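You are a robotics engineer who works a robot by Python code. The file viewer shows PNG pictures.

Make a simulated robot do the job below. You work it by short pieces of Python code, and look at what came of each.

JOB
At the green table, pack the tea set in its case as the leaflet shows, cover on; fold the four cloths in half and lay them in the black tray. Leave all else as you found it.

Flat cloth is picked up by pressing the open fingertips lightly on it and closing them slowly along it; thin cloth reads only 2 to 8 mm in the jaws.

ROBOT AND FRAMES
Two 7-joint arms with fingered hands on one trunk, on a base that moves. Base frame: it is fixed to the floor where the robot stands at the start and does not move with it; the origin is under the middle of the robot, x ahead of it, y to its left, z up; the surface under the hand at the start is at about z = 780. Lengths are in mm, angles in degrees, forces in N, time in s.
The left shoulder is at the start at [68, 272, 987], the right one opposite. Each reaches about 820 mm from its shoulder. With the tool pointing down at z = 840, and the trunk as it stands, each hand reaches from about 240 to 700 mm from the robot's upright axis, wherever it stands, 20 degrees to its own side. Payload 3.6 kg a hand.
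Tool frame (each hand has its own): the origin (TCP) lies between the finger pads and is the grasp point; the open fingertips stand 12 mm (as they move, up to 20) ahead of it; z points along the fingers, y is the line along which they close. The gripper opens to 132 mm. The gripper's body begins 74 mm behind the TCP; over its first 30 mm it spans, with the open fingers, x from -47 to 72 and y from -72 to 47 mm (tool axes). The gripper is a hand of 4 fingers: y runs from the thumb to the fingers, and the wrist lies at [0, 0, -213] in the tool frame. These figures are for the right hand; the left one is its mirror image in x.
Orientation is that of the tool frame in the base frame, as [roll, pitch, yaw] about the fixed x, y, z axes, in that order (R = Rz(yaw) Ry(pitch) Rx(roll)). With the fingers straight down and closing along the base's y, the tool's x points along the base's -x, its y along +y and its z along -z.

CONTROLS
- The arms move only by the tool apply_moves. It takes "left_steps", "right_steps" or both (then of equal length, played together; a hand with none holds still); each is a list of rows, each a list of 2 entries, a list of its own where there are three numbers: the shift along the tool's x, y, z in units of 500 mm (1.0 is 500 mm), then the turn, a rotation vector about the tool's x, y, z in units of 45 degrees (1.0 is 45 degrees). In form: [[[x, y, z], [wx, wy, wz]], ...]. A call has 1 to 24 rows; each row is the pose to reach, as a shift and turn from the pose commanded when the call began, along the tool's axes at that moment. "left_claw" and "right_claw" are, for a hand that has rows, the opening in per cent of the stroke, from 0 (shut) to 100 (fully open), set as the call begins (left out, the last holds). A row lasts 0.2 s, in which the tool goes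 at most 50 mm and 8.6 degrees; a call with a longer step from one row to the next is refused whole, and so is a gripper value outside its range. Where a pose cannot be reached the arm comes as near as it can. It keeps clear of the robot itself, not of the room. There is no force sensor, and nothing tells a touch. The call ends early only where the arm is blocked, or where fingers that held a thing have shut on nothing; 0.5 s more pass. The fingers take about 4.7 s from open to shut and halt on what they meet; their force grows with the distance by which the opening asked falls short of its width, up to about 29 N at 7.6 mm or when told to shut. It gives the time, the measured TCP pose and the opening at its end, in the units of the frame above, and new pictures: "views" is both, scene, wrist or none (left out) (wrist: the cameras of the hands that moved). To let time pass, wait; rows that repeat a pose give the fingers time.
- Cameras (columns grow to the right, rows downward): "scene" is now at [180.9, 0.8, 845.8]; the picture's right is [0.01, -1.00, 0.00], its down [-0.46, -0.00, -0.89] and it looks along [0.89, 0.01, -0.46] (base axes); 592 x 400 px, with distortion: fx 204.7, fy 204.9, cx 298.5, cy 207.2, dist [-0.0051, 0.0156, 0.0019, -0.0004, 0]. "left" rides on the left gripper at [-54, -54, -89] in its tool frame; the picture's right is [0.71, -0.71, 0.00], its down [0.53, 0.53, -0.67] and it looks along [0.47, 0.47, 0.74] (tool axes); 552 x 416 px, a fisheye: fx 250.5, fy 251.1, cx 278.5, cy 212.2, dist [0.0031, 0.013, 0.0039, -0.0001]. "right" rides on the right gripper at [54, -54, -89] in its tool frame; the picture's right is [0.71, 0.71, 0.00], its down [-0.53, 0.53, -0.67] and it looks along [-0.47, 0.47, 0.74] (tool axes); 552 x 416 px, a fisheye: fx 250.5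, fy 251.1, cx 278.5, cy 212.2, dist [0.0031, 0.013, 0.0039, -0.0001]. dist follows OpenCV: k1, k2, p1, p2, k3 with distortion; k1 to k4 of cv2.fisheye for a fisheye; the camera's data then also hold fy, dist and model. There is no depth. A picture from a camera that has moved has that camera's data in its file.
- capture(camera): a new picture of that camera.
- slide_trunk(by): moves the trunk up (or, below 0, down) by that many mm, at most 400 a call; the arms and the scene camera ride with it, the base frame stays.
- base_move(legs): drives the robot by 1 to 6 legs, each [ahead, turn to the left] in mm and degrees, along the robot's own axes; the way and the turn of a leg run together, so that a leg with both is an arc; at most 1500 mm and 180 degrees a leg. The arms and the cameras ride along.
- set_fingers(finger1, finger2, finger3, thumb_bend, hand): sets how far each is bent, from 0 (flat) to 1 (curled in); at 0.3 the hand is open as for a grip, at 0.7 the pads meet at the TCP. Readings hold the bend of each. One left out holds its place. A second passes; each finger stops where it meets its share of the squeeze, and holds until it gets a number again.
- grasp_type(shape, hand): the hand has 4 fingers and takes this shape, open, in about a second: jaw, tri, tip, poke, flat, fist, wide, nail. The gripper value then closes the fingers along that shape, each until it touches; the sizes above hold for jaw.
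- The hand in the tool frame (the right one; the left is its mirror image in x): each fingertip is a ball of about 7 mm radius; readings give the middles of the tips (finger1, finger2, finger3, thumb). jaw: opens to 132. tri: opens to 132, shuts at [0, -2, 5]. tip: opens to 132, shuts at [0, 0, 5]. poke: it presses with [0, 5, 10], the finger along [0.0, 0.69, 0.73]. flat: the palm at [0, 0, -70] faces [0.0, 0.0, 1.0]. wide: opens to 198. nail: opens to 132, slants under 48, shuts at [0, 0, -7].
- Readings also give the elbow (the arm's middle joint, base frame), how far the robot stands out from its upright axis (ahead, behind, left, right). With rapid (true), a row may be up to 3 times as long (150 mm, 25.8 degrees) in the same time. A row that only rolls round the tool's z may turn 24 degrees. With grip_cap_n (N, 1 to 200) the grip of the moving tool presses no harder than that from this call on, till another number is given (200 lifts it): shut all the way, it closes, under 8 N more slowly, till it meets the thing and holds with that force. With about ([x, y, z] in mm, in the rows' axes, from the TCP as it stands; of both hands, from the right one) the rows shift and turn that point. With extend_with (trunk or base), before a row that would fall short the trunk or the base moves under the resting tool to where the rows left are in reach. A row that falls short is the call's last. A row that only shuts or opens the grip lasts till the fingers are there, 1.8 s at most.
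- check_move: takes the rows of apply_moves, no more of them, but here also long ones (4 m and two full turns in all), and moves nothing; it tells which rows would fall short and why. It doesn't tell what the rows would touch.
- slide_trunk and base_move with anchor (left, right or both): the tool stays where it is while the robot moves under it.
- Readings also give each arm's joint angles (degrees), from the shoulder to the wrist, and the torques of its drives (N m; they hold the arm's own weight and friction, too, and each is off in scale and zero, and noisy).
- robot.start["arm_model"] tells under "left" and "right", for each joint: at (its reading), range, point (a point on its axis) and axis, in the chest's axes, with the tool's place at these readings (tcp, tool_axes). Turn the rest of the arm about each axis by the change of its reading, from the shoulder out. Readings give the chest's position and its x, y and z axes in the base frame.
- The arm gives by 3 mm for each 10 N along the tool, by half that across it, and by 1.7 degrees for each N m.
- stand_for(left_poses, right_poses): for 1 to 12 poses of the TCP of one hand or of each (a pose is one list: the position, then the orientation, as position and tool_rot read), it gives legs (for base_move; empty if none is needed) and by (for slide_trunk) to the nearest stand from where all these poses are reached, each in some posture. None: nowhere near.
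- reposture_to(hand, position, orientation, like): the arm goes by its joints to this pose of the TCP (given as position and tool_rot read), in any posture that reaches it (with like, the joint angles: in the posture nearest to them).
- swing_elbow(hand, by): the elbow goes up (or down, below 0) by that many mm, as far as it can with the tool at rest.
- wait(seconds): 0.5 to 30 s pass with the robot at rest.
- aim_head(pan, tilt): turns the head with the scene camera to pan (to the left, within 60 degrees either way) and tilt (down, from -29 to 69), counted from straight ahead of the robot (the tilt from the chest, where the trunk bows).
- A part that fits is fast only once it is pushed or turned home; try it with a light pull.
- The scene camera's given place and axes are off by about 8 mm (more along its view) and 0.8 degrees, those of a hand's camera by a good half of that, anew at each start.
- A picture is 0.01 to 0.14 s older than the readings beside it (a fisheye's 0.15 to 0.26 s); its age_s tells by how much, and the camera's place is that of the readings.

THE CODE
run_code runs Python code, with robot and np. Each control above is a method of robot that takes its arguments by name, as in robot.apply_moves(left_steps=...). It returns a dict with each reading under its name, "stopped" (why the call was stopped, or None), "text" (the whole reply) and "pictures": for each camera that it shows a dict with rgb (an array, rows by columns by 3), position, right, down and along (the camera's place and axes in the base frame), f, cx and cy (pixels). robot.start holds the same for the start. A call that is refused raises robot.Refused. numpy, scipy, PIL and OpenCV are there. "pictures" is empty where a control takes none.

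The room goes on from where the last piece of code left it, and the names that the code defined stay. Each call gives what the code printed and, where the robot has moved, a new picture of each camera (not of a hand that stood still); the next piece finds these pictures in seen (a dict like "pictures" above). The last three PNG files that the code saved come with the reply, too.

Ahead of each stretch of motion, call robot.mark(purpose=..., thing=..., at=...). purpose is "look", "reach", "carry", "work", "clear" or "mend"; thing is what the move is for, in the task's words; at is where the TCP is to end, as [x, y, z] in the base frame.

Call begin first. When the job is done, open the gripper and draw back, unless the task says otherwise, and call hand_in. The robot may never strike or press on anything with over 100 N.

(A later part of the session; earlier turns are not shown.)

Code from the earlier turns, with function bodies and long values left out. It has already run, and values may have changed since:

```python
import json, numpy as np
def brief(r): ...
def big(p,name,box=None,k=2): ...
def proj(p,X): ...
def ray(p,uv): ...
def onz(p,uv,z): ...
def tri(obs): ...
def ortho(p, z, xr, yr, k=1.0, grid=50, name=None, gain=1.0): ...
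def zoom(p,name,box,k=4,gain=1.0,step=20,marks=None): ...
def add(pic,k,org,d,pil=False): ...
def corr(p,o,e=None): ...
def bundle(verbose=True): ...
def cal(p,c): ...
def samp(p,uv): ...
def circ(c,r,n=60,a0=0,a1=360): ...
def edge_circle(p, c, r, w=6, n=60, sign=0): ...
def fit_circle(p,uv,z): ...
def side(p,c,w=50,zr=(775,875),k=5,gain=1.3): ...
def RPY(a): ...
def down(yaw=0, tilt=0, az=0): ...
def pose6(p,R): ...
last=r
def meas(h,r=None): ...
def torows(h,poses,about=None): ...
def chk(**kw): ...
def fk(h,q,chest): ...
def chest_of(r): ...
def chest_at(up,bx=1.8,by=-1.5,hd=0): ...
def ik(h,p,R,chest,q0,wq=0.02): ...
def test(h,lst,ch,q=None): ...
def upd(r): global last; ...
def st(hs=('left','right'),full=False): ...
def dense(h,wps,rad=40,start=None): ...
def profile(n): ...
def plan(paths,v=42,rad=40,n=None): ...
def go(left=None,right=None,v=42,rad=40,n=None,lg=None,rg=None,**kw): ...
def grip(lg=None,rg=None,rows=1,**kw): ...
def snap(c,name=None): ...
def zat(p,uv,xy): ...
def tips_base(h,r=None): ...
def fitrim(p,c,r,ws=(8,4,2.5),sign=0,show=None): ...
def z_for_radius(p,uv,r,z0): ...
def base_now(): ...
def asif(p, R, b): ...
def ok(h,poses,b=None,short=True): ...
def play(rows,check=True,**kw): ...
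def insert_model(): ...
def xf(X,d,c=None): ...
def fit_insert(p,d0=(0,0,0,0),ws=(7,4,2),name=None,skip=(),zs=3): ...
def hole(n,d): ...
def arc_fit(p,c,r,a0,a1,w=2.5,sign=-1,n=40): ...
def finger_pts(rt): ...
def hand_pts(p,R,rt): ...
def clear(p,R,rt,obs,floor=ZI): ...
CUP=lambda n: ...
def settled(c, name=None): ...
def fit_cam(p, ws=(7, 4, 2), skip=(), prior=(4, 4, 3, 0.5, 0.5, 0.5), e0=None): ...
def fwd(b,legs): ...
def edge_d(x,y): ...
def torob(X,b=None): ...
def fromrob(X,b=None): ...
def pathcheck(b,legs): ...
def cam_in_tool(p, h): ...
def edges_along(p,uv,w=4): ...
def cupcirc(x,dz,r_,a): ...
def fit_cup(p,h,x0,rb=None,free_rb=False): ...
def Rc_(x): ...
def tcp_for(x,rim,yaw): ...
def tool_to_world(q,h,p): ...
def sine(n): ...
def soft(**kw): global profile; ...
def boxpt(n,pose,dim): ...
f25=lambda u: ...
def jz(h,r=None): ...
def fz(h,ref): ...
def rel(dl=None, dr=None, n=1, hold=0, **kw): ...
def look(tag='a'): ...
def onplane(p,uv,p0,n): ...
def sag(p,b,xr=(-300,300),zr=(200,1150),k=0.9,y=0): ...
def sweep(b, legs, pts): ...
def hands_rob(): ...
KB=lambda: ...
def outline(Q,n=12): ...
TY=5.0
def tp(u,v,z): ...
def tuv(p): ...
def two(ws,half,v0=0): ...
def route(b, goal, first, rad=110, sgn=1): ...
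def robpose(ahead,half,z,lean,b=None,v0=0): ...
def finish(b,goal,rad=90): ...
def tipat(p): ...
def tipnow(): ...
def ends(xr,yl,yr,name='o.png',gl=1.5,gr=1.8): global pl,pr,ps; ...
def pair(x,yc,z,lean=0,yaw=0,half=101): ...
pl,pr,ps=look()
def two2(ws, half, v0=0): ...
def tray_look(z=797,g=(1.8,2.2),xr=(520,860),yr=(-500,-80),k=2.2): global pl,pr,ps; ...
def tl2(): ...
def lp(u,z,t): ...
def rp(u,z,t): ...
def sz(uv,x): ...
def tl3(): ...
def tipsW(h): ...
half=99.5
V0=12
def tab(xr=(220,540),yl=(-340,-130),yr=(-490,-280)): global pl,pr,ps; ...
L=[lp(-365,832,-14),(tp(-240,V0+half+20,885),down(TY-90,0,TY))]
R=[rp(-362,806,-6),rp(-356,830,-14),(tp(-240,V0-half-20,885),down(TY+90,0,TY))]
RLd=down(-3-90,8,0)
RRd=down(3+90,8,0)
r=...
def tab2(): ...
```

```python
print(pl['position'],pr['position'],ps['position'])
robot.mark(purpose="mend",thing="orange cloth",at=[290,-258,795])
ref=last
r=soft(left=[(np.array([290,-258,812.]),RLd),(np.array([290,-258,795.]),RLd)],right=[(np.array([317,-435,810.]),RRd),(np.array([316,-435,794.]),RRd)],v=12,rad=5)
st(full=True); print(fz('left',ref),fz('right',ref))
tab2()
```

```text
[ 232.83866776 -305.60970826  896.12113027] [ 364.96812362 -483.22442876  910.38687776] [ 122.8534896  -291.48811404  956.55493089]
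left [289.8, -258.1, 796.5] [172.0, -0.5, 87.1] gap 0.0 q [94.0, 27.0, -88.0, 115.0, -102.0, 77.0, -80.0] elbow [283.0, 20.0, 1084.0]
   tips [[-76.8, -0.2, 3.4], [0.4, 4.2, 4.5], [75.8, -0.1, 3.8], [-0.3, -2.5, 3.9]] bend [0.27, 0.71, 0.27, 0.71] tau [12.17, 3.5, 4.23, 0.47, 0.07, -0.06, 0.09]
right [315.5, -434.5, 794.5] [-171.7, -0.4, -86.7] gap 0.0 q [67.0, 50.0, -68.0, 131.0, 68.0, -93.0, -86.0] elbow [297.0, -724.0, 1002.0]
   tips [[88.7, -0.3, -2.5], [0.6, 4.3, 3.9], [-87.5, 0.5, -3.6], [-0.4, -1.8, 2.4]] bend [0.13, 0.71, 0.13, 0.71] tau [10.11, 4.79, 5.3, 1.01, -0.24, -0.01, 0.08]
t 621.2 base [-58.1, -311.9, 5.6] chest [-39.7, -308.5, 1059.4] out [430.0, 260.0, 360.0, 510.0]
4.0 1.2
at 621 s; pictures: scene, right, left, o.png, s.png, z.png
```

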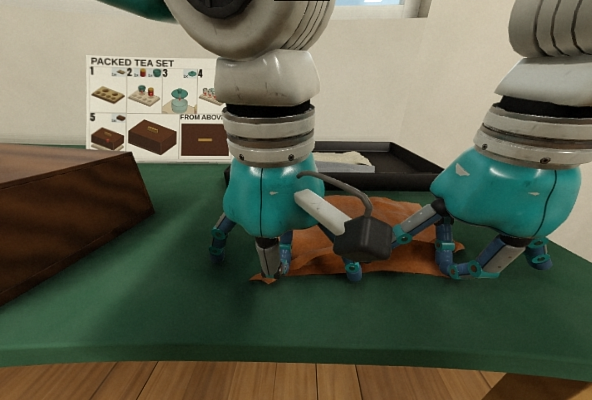

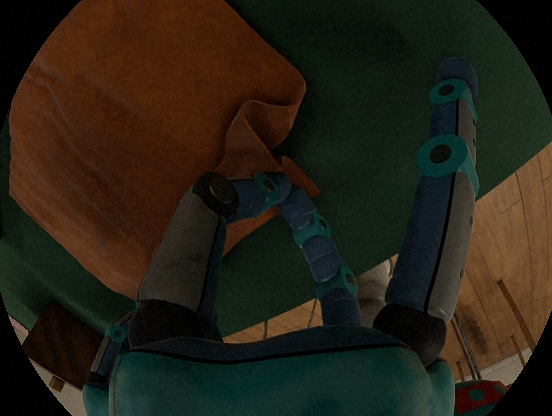

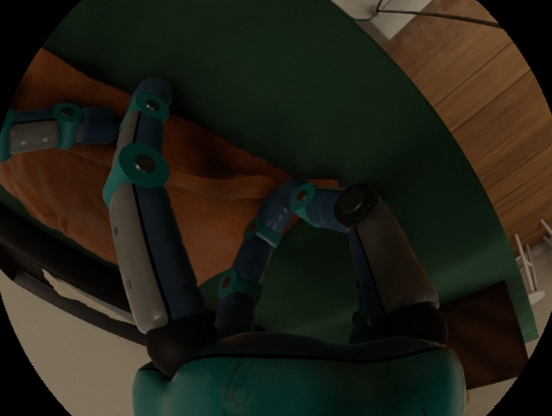

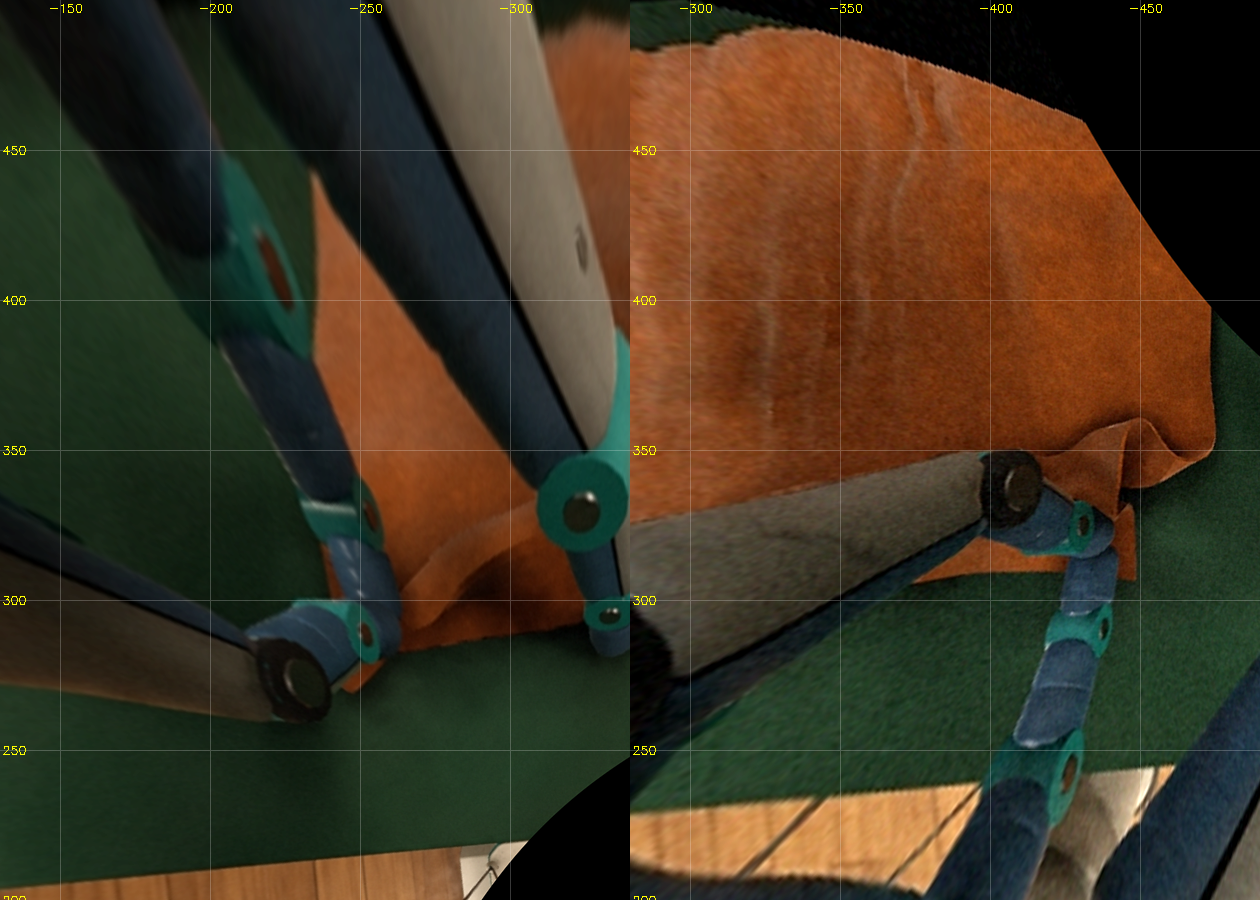

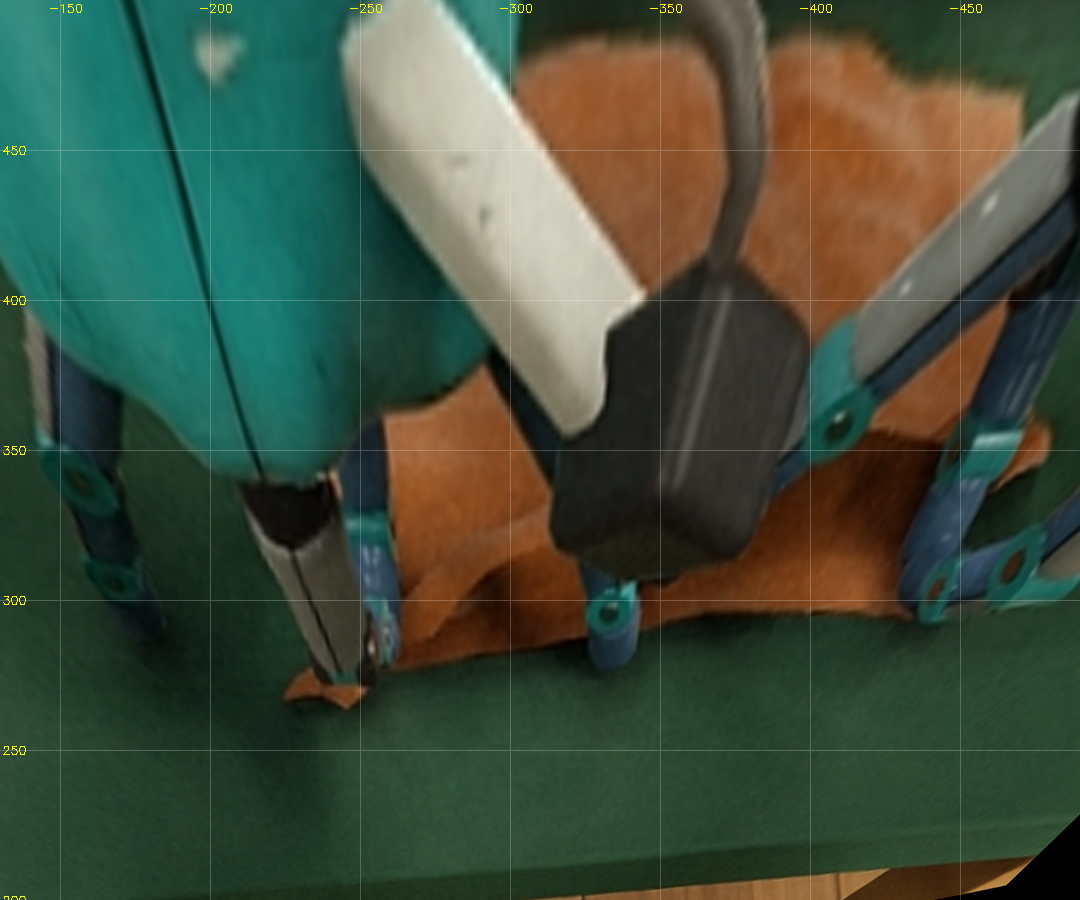

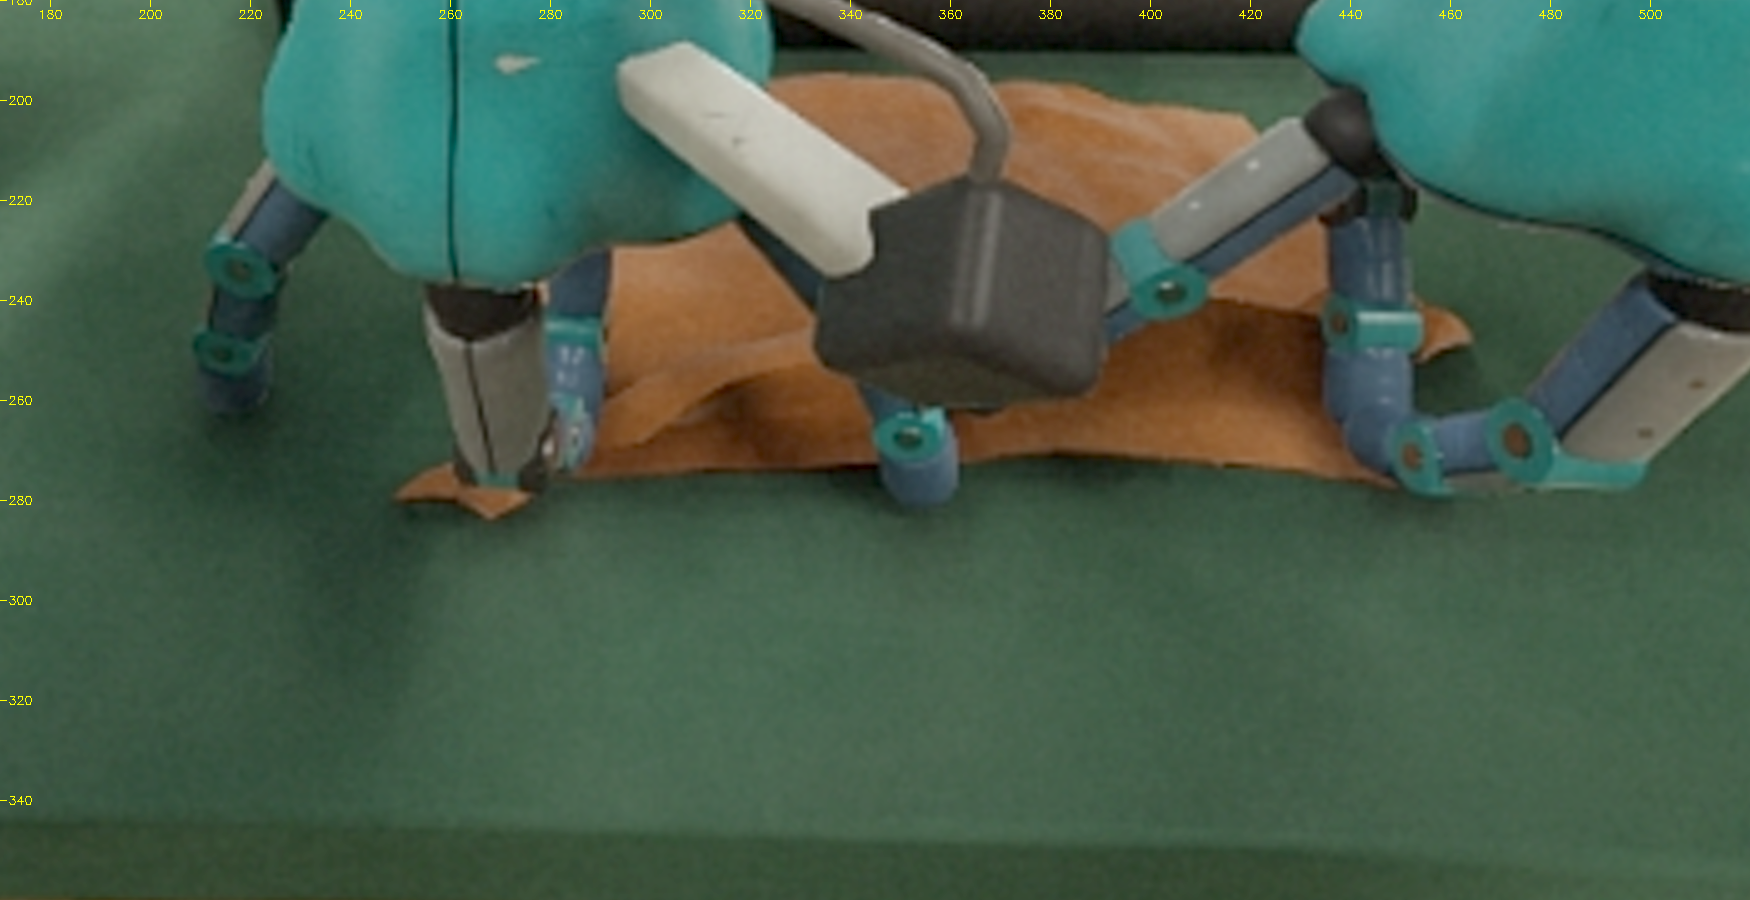

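```python
robot.mark(purpose="mend",thing="orange cloth",at=[280,-443,792])
r=rel(dr=(0,0,-2.5),n=1)
print(fz('right',ref), tipsW('right'))
r=rel(dr=(-36,-8,0),n=5)
st(full=True); print(fz('left',ref),fz('right',ref))
tab2()
```

```text
5.6 [[320.7, -518.4, 795.2], [311.3, -434.3, 789.7], [310.2, -355.3, 791.4], [317.5, -435.1, 789.7]]
left [289.8, -258.1, 796.5] [172.0, -0.5, 87.1] gap 0.0 q [94.0, 27.0, -88.0, 115.0, -102.0, 77.0, -80.0] elbow [283.0, 20.0, 1084.0]
   tips [[-76.8, -0.2, 3.4], [0.4, 4.2, 4.5], [75.8, -0.1, 3.8], [-0.3, -2.5, 3.9]] bend [0.27, 0.71, 0.27, 0.71] tau [11.63, 3.15, 4.43, 0.24, -0.09, -0.02, 0.06]
right [282.6, -442.0, 793.8] [-171.3, -0.3, -86.8] gap 0.0 q [66.0, 50.0, -69.0, 138.0, 66.0, -95.0, -80.0] elbow [294.0, -729.0, 996.0]
   tips [[75.4, 0.7, 4.4], [-0.5, 2.9, 3.9], [-75.1, 0.0, 3.7], [0.5, -3.0, 5.7]] bend [0.28, 0.72, 0.28, 0.7] tau [7.85, 3.05, 2.91, 1.63, 0.9, -0.01, 0.09]
t 623.3 base [-58.1, -311.9, 5.6] chest [-39.5, -308.3, 1059.4] out [430.0, 260.0, 360.0, 510.0]
4.7 9.6
at 623 s; pictures: scene, right, o.png, s.png, z.png
```

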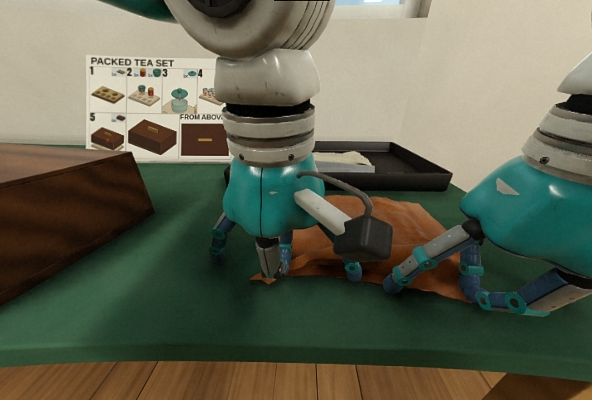

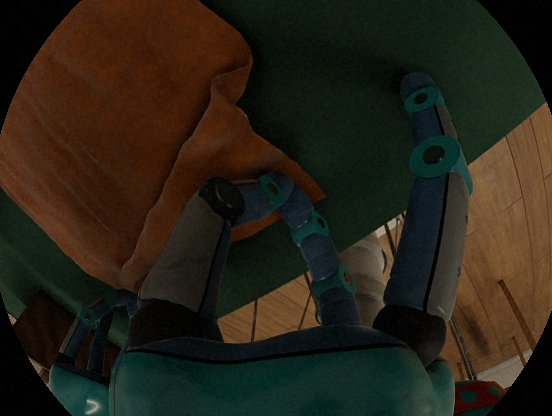

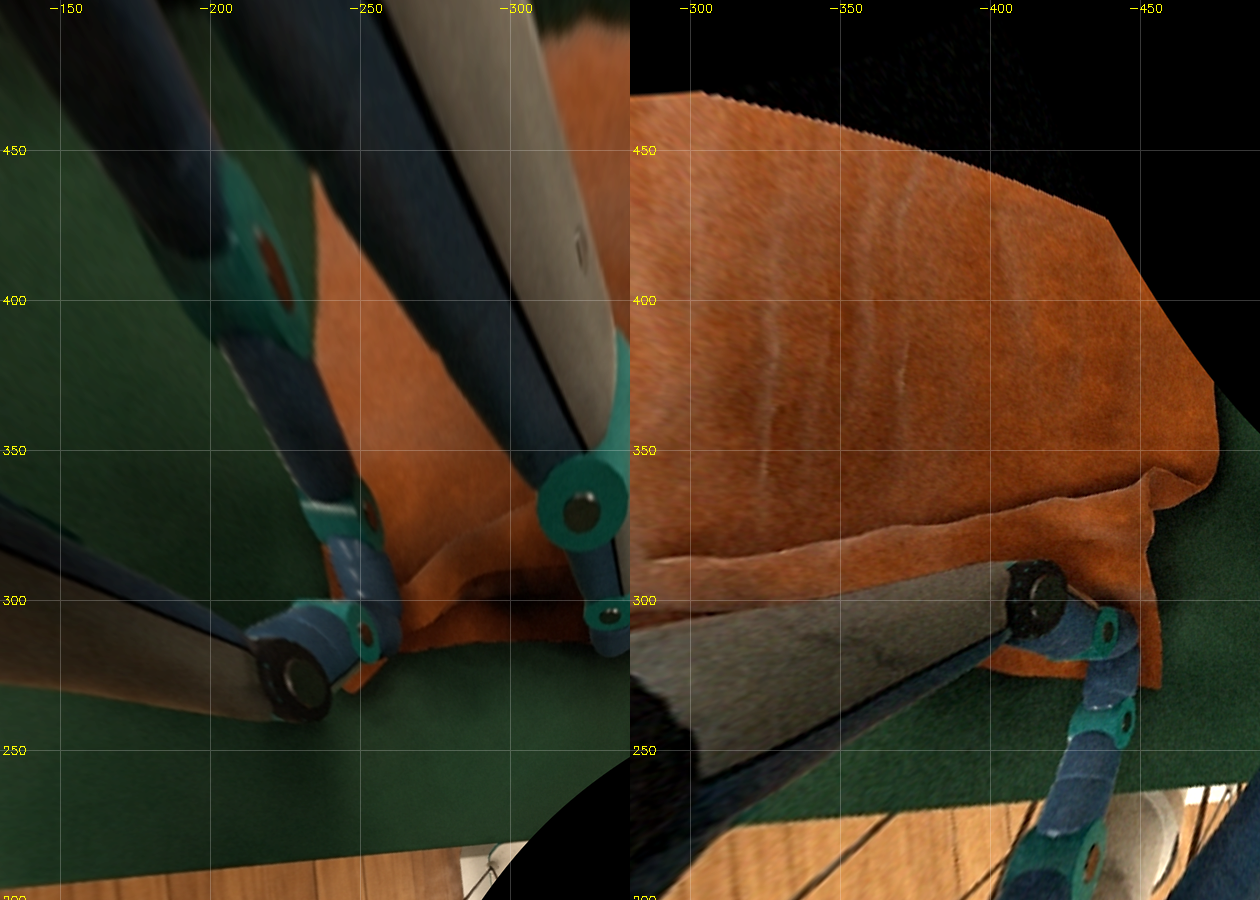

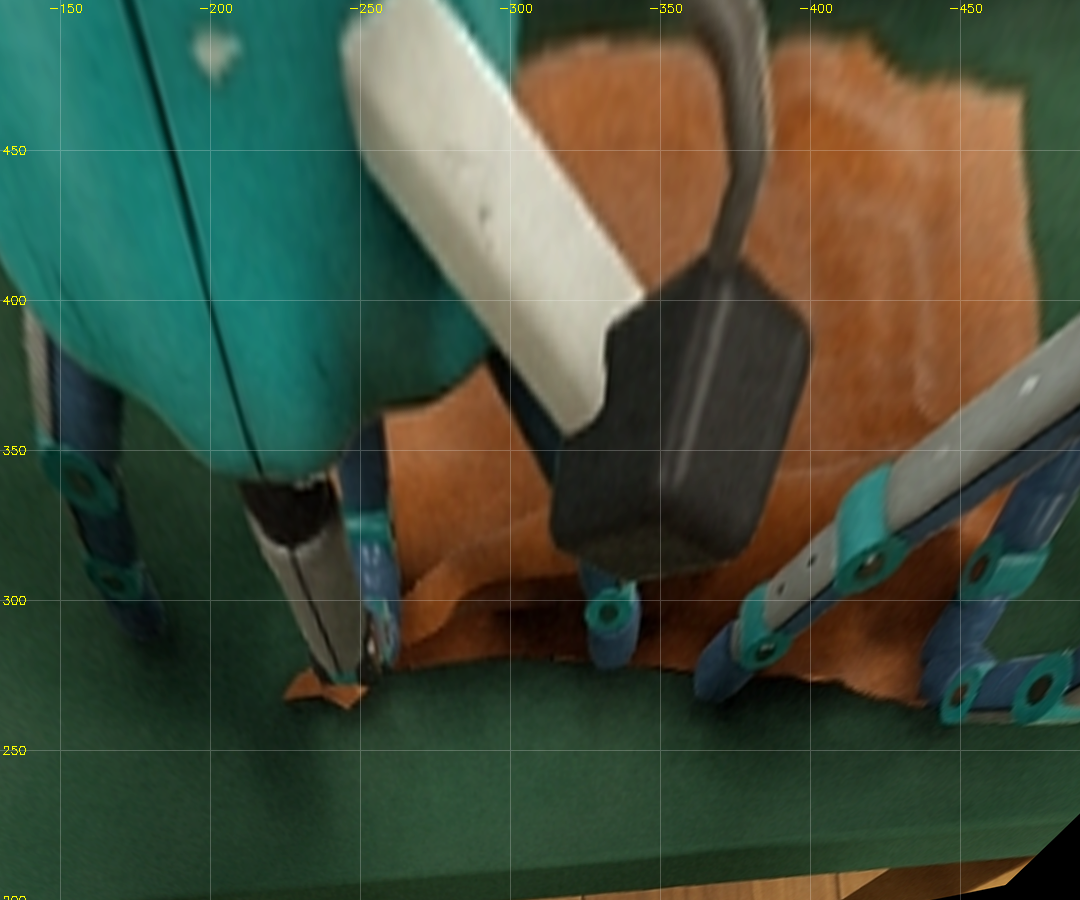

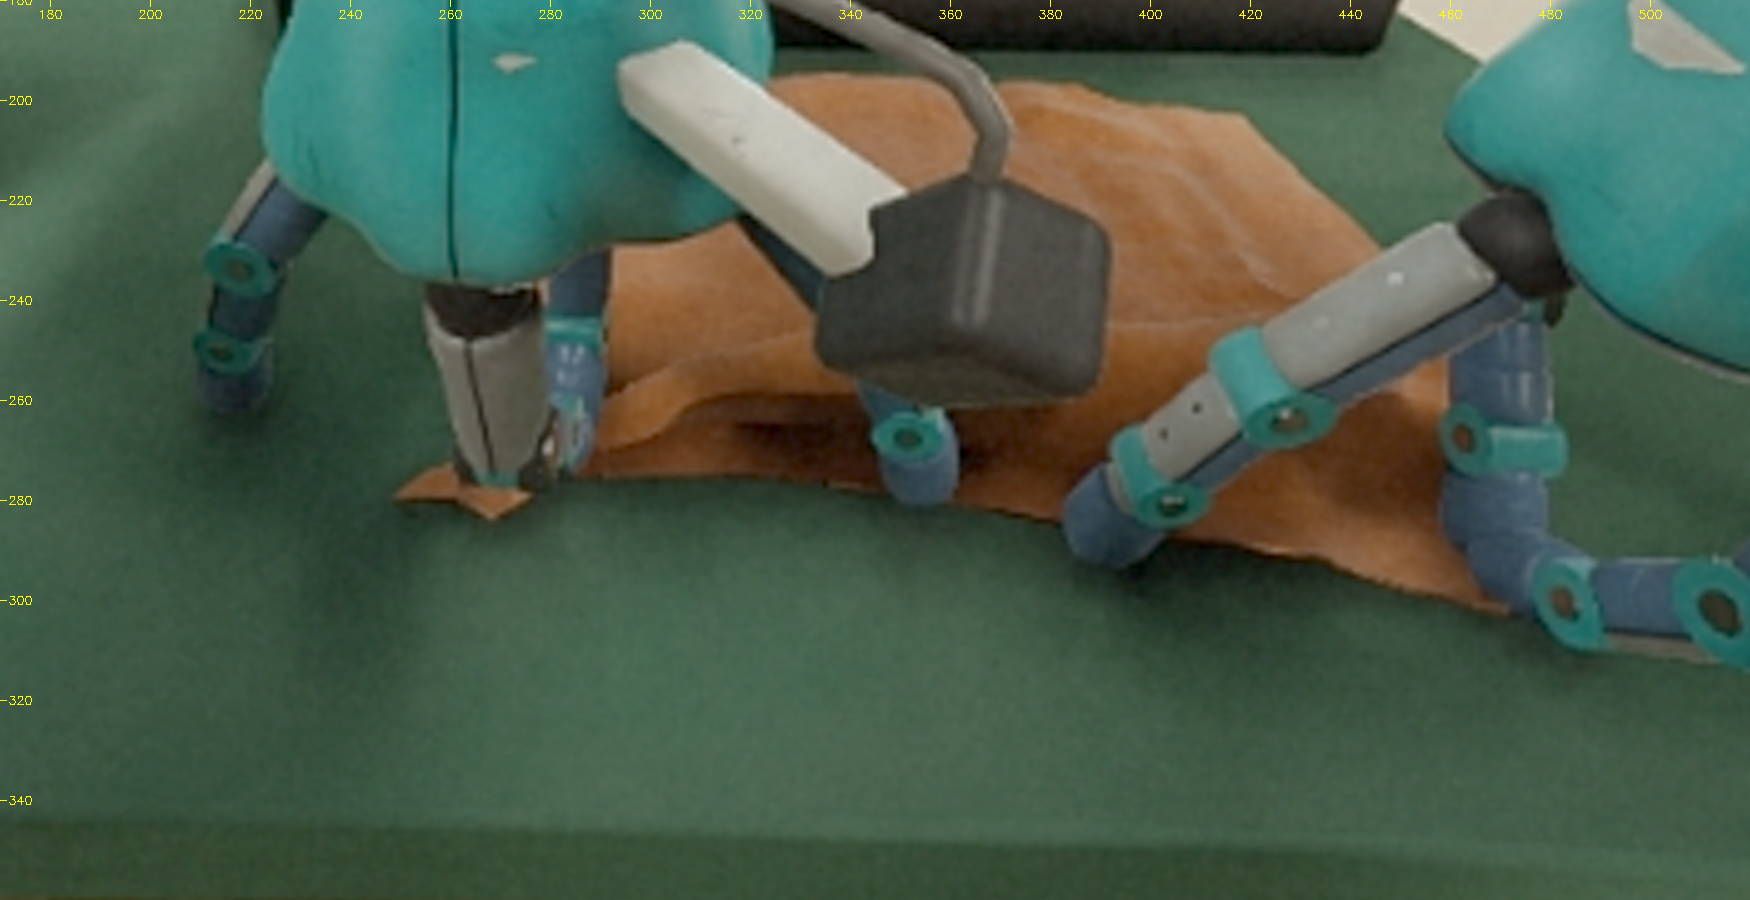

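```python
robot.mark(purpose="mend",thing="orange cloth",at=[258,-449,793])
r=rel(dr=(-24,-7,0.8),n=4)
print(fz('right',ref), tipsW('right'))
robot.mark(purpose="mend",thing="orange cloth",at=[280,-272,808])
r=soft(left=[(np.array([288,-258,815.]),RLd),(np.array([278,-272,812.]),RLd)],v=14,rad=5)
st(full=True); print(fz('left',ref),fz('right',ref))
tab2()
```

```text
9.1 [[261.4, -524.3, 790.0], [254.2, -449.4, 789.9], [253.9, -374.0, 790.0], [260.9, -449.0, 791.1]]
left [278.7, -271.5, 810.4] [172.1, -0.5, 87.1] gap 0.0 q [95.0, 25.0, -86.0, 115.0, -100.0, 79.0, -78.0] elbow [285.0, 7.0, 1091.0]
   tips [[-71.9, 0.1, 4.5], [0.3, 3.9, 5.6], [71.5, 0.3, 4.9], [-0.4, -3.2, 4.2]] bend [0.31, 0.71, 0.31, 0.71] tau [12.73, 3.77, 5.29, 0.08, -0.04, -0.04, 0.02]
right [257.4, -449.0, 794.1] [-171.6, -0.3, -86.9] gap 0.0 q [65.0, 51.0, -69.0, 143.0, 66.0, -97.0, -75.0] elbow [291.0, -731.0, 993.0]
   tips [[75.4, 0.7, 4.4], [0.2, 3.8, 3.7], [-75.1, 0.0, 3.7], [0.2, -3.0, 3.5]] bend [0.28, 0.72, 0.28, 0.7] tau [7.87, 4.14, 3.62, 1.56, 0.44, -0.03, 0.03]
t 625.8 base [-58.1, -311.9, 5.6] chest [-39.3, -308.2, 1059.3] out [430.0, 260.0, 360.0, 520.0]
1.3 8.7
at 626 s; pictures: scene, right, left, o.png, s.png, z.png
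```

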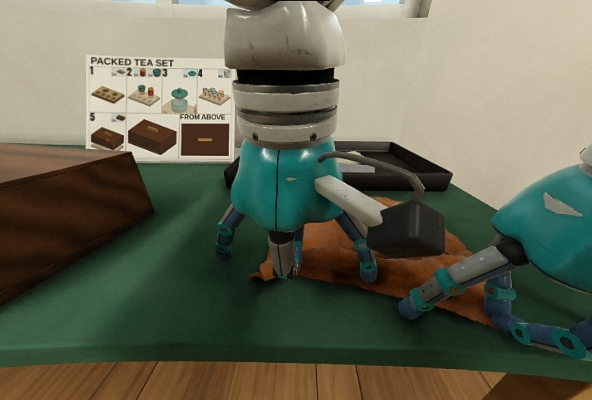

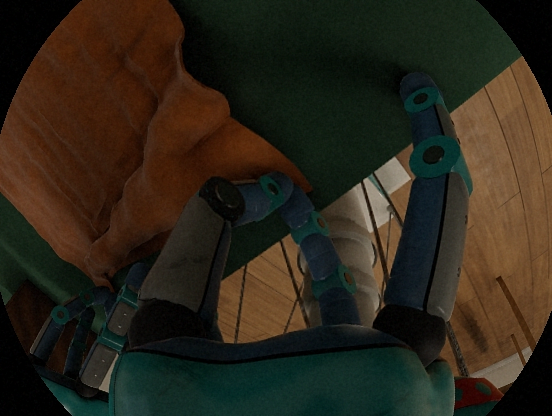

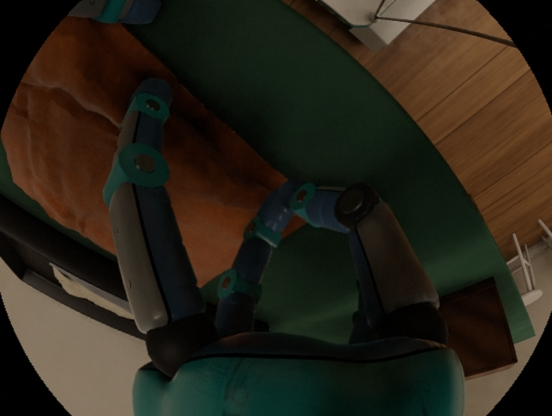

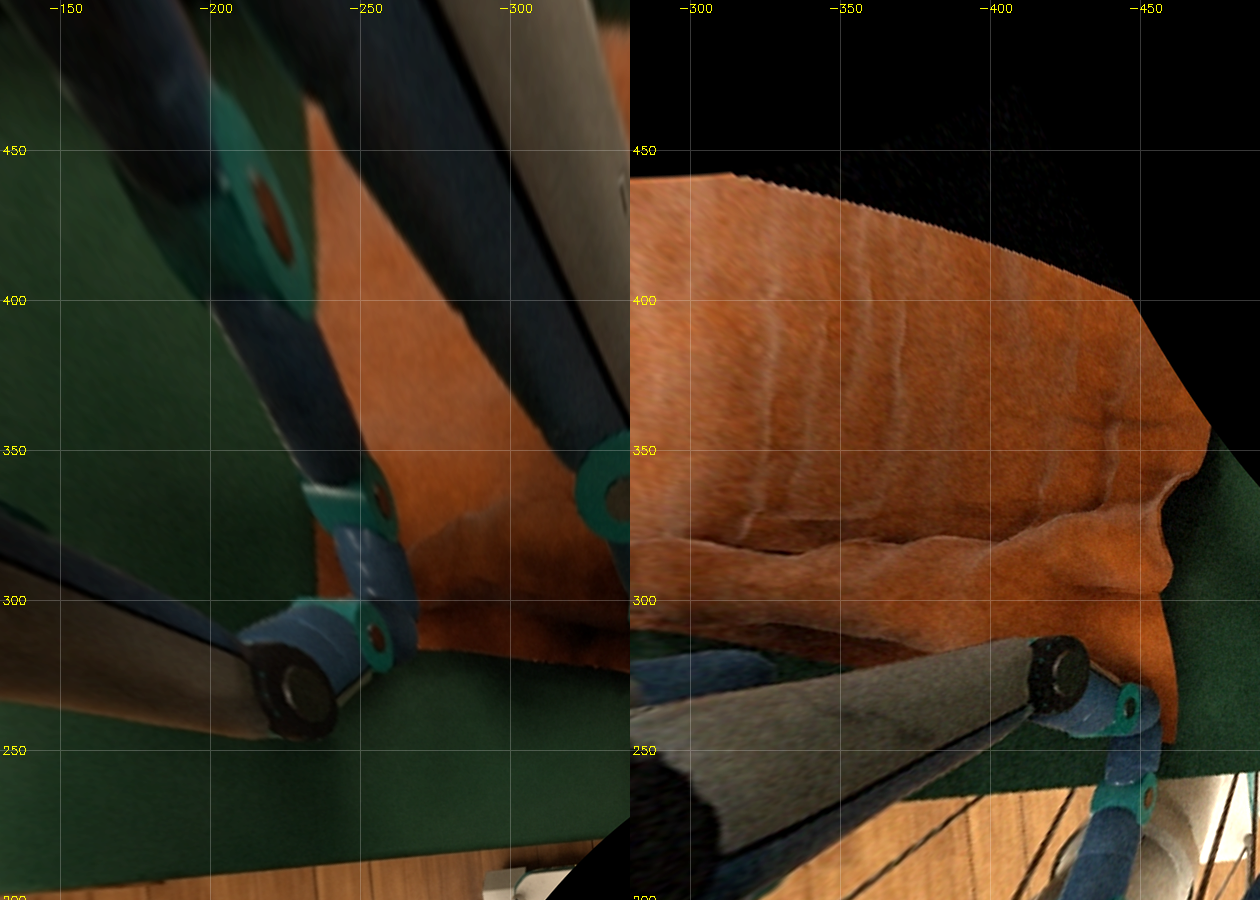

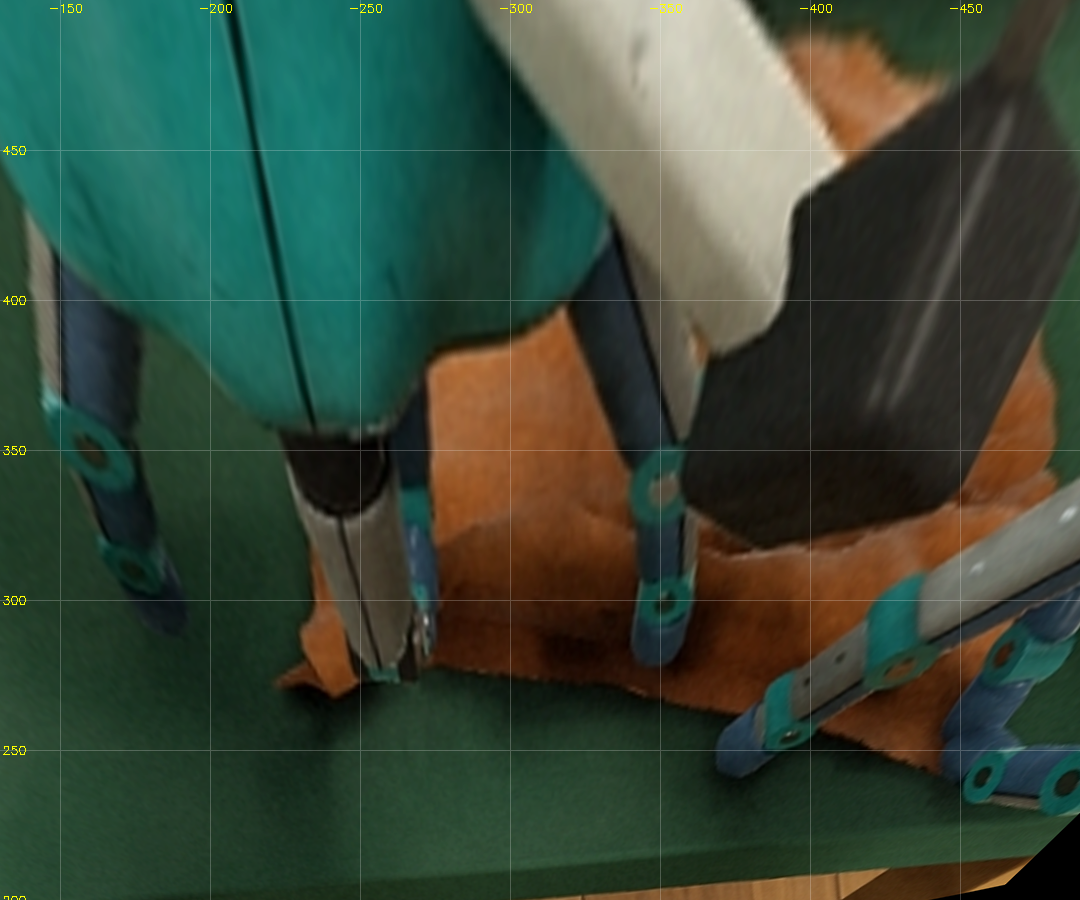

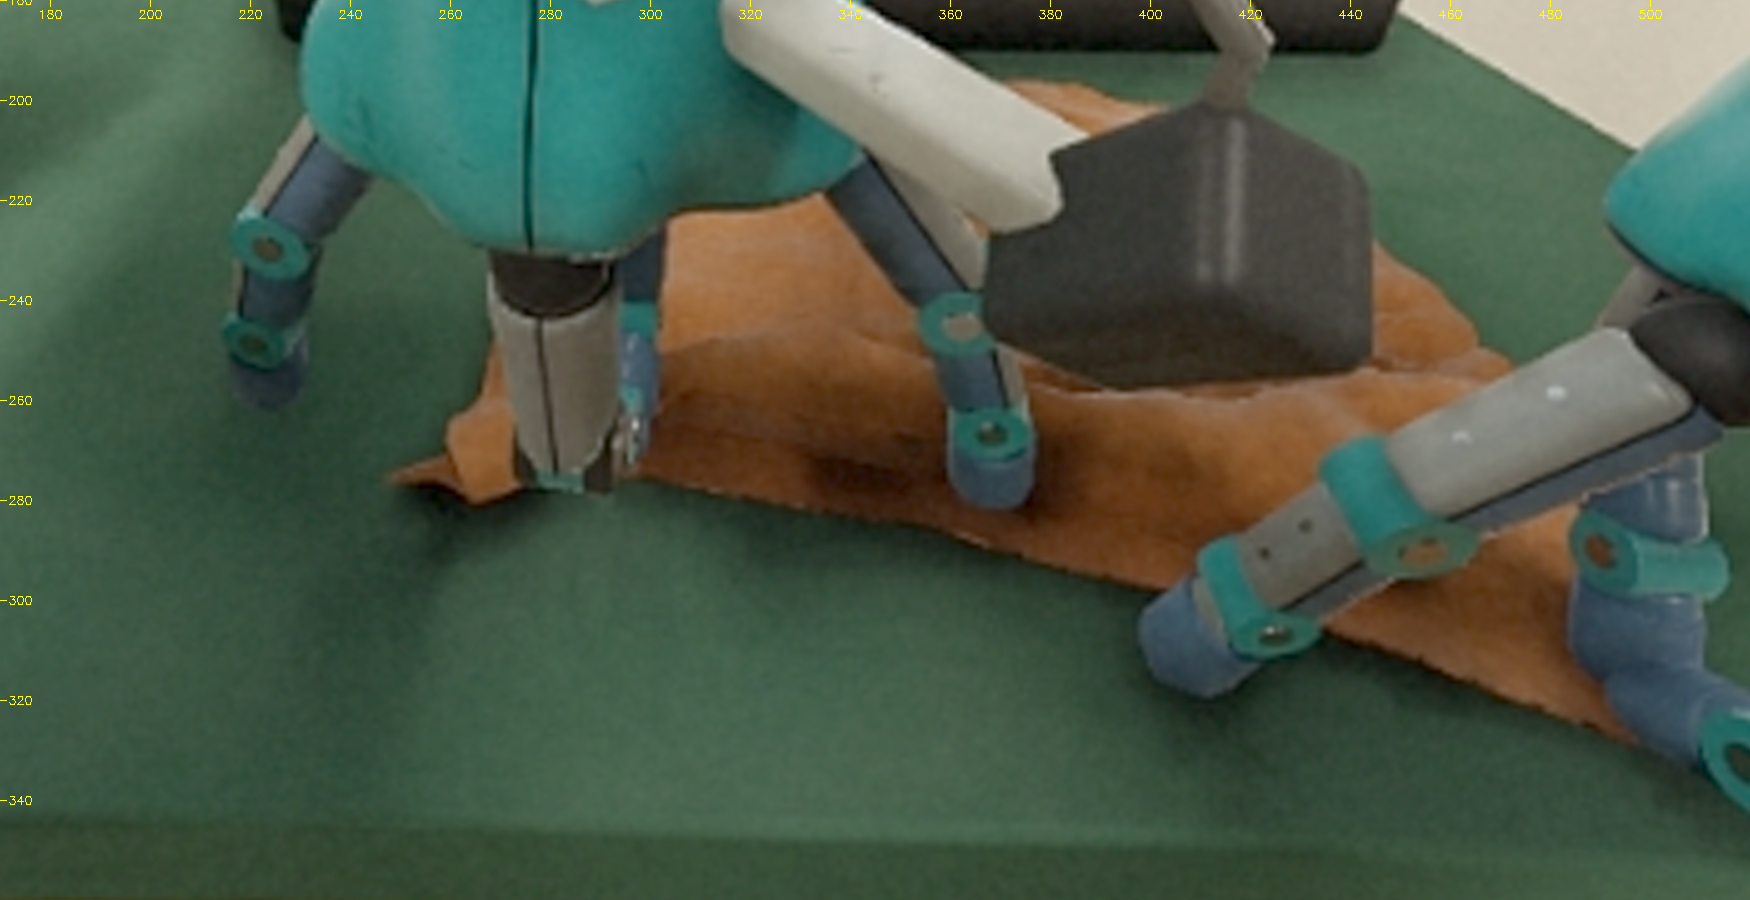

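```python
robot.mark(purpose="mend",thing="orange cloth",at=[245,-270,795])
ref2=last
r=soft(left=[(np.array([280,-277,803.]),RLd),(np.array([283.5,-278,797.5]),RLd),(np.array([283.5,-278,794.]),RLd)],v=10,rad=3)
print(fz('left',ref2),tipsW('left'))
r=rel(dl=(-36,4,0),n=5)
st(full=True); print(fz('left',ref2),fz('right',ref))
tab2()
```

```text
4.5 [[276.6, -372.6, 802.8], [288.5, -279.2, 790.8], [288.3, -184.7, 803.4], [276.7, -278.3, 790.1]]
left [251.2, -275.1, 798.0] [171.0, -0.1, 86.9] gap 0.0 q [94.0, 23.0, -88.0, 120.0, -104.0, 79.0, -71.0] elbow [286.0, -2.0, 1082.0]
   tips [[-86.4, -0.4, -0.6], [0.4, 7.2, 10.9], [84.5, 0.1, 0.5], [0.1, 1.8, 3.2]] bend [0.16, 0.65, 0.18, 0.7] tau [8.39, -0.06, 2.03, 2.25, 1.95, -0.61, 0.06]
right [257.4, -449.1, 794.0] [-171.7, -0.3, -86.9] gap 0.0 q [65.0, 51.0, -69.0, 143.0, 66.0, -97.0, -75.0] elbow [291.0, -731.0, 993.0]
   tips [[75.4, 0.7, 4.4], [0.2, 3.8, 3.7], [-75.1, 0.0, 3.7], [0.2, -3.0, 3.5]] bend [0.28, 0.72, 0.28, 0.7] tau [8.07, 4.05, 3.74, 1.44, 0.45, -0.13, 0.06]
t 628.3 base [-58.1, -311.9, 5.6] chest [-39.1, -308.3, 1059.4] out [430.0, 260.0, 350.0, 520.0]
14.7 8.2
at 629 s; pictures: scene, left, o.png, s.png, z.png
```

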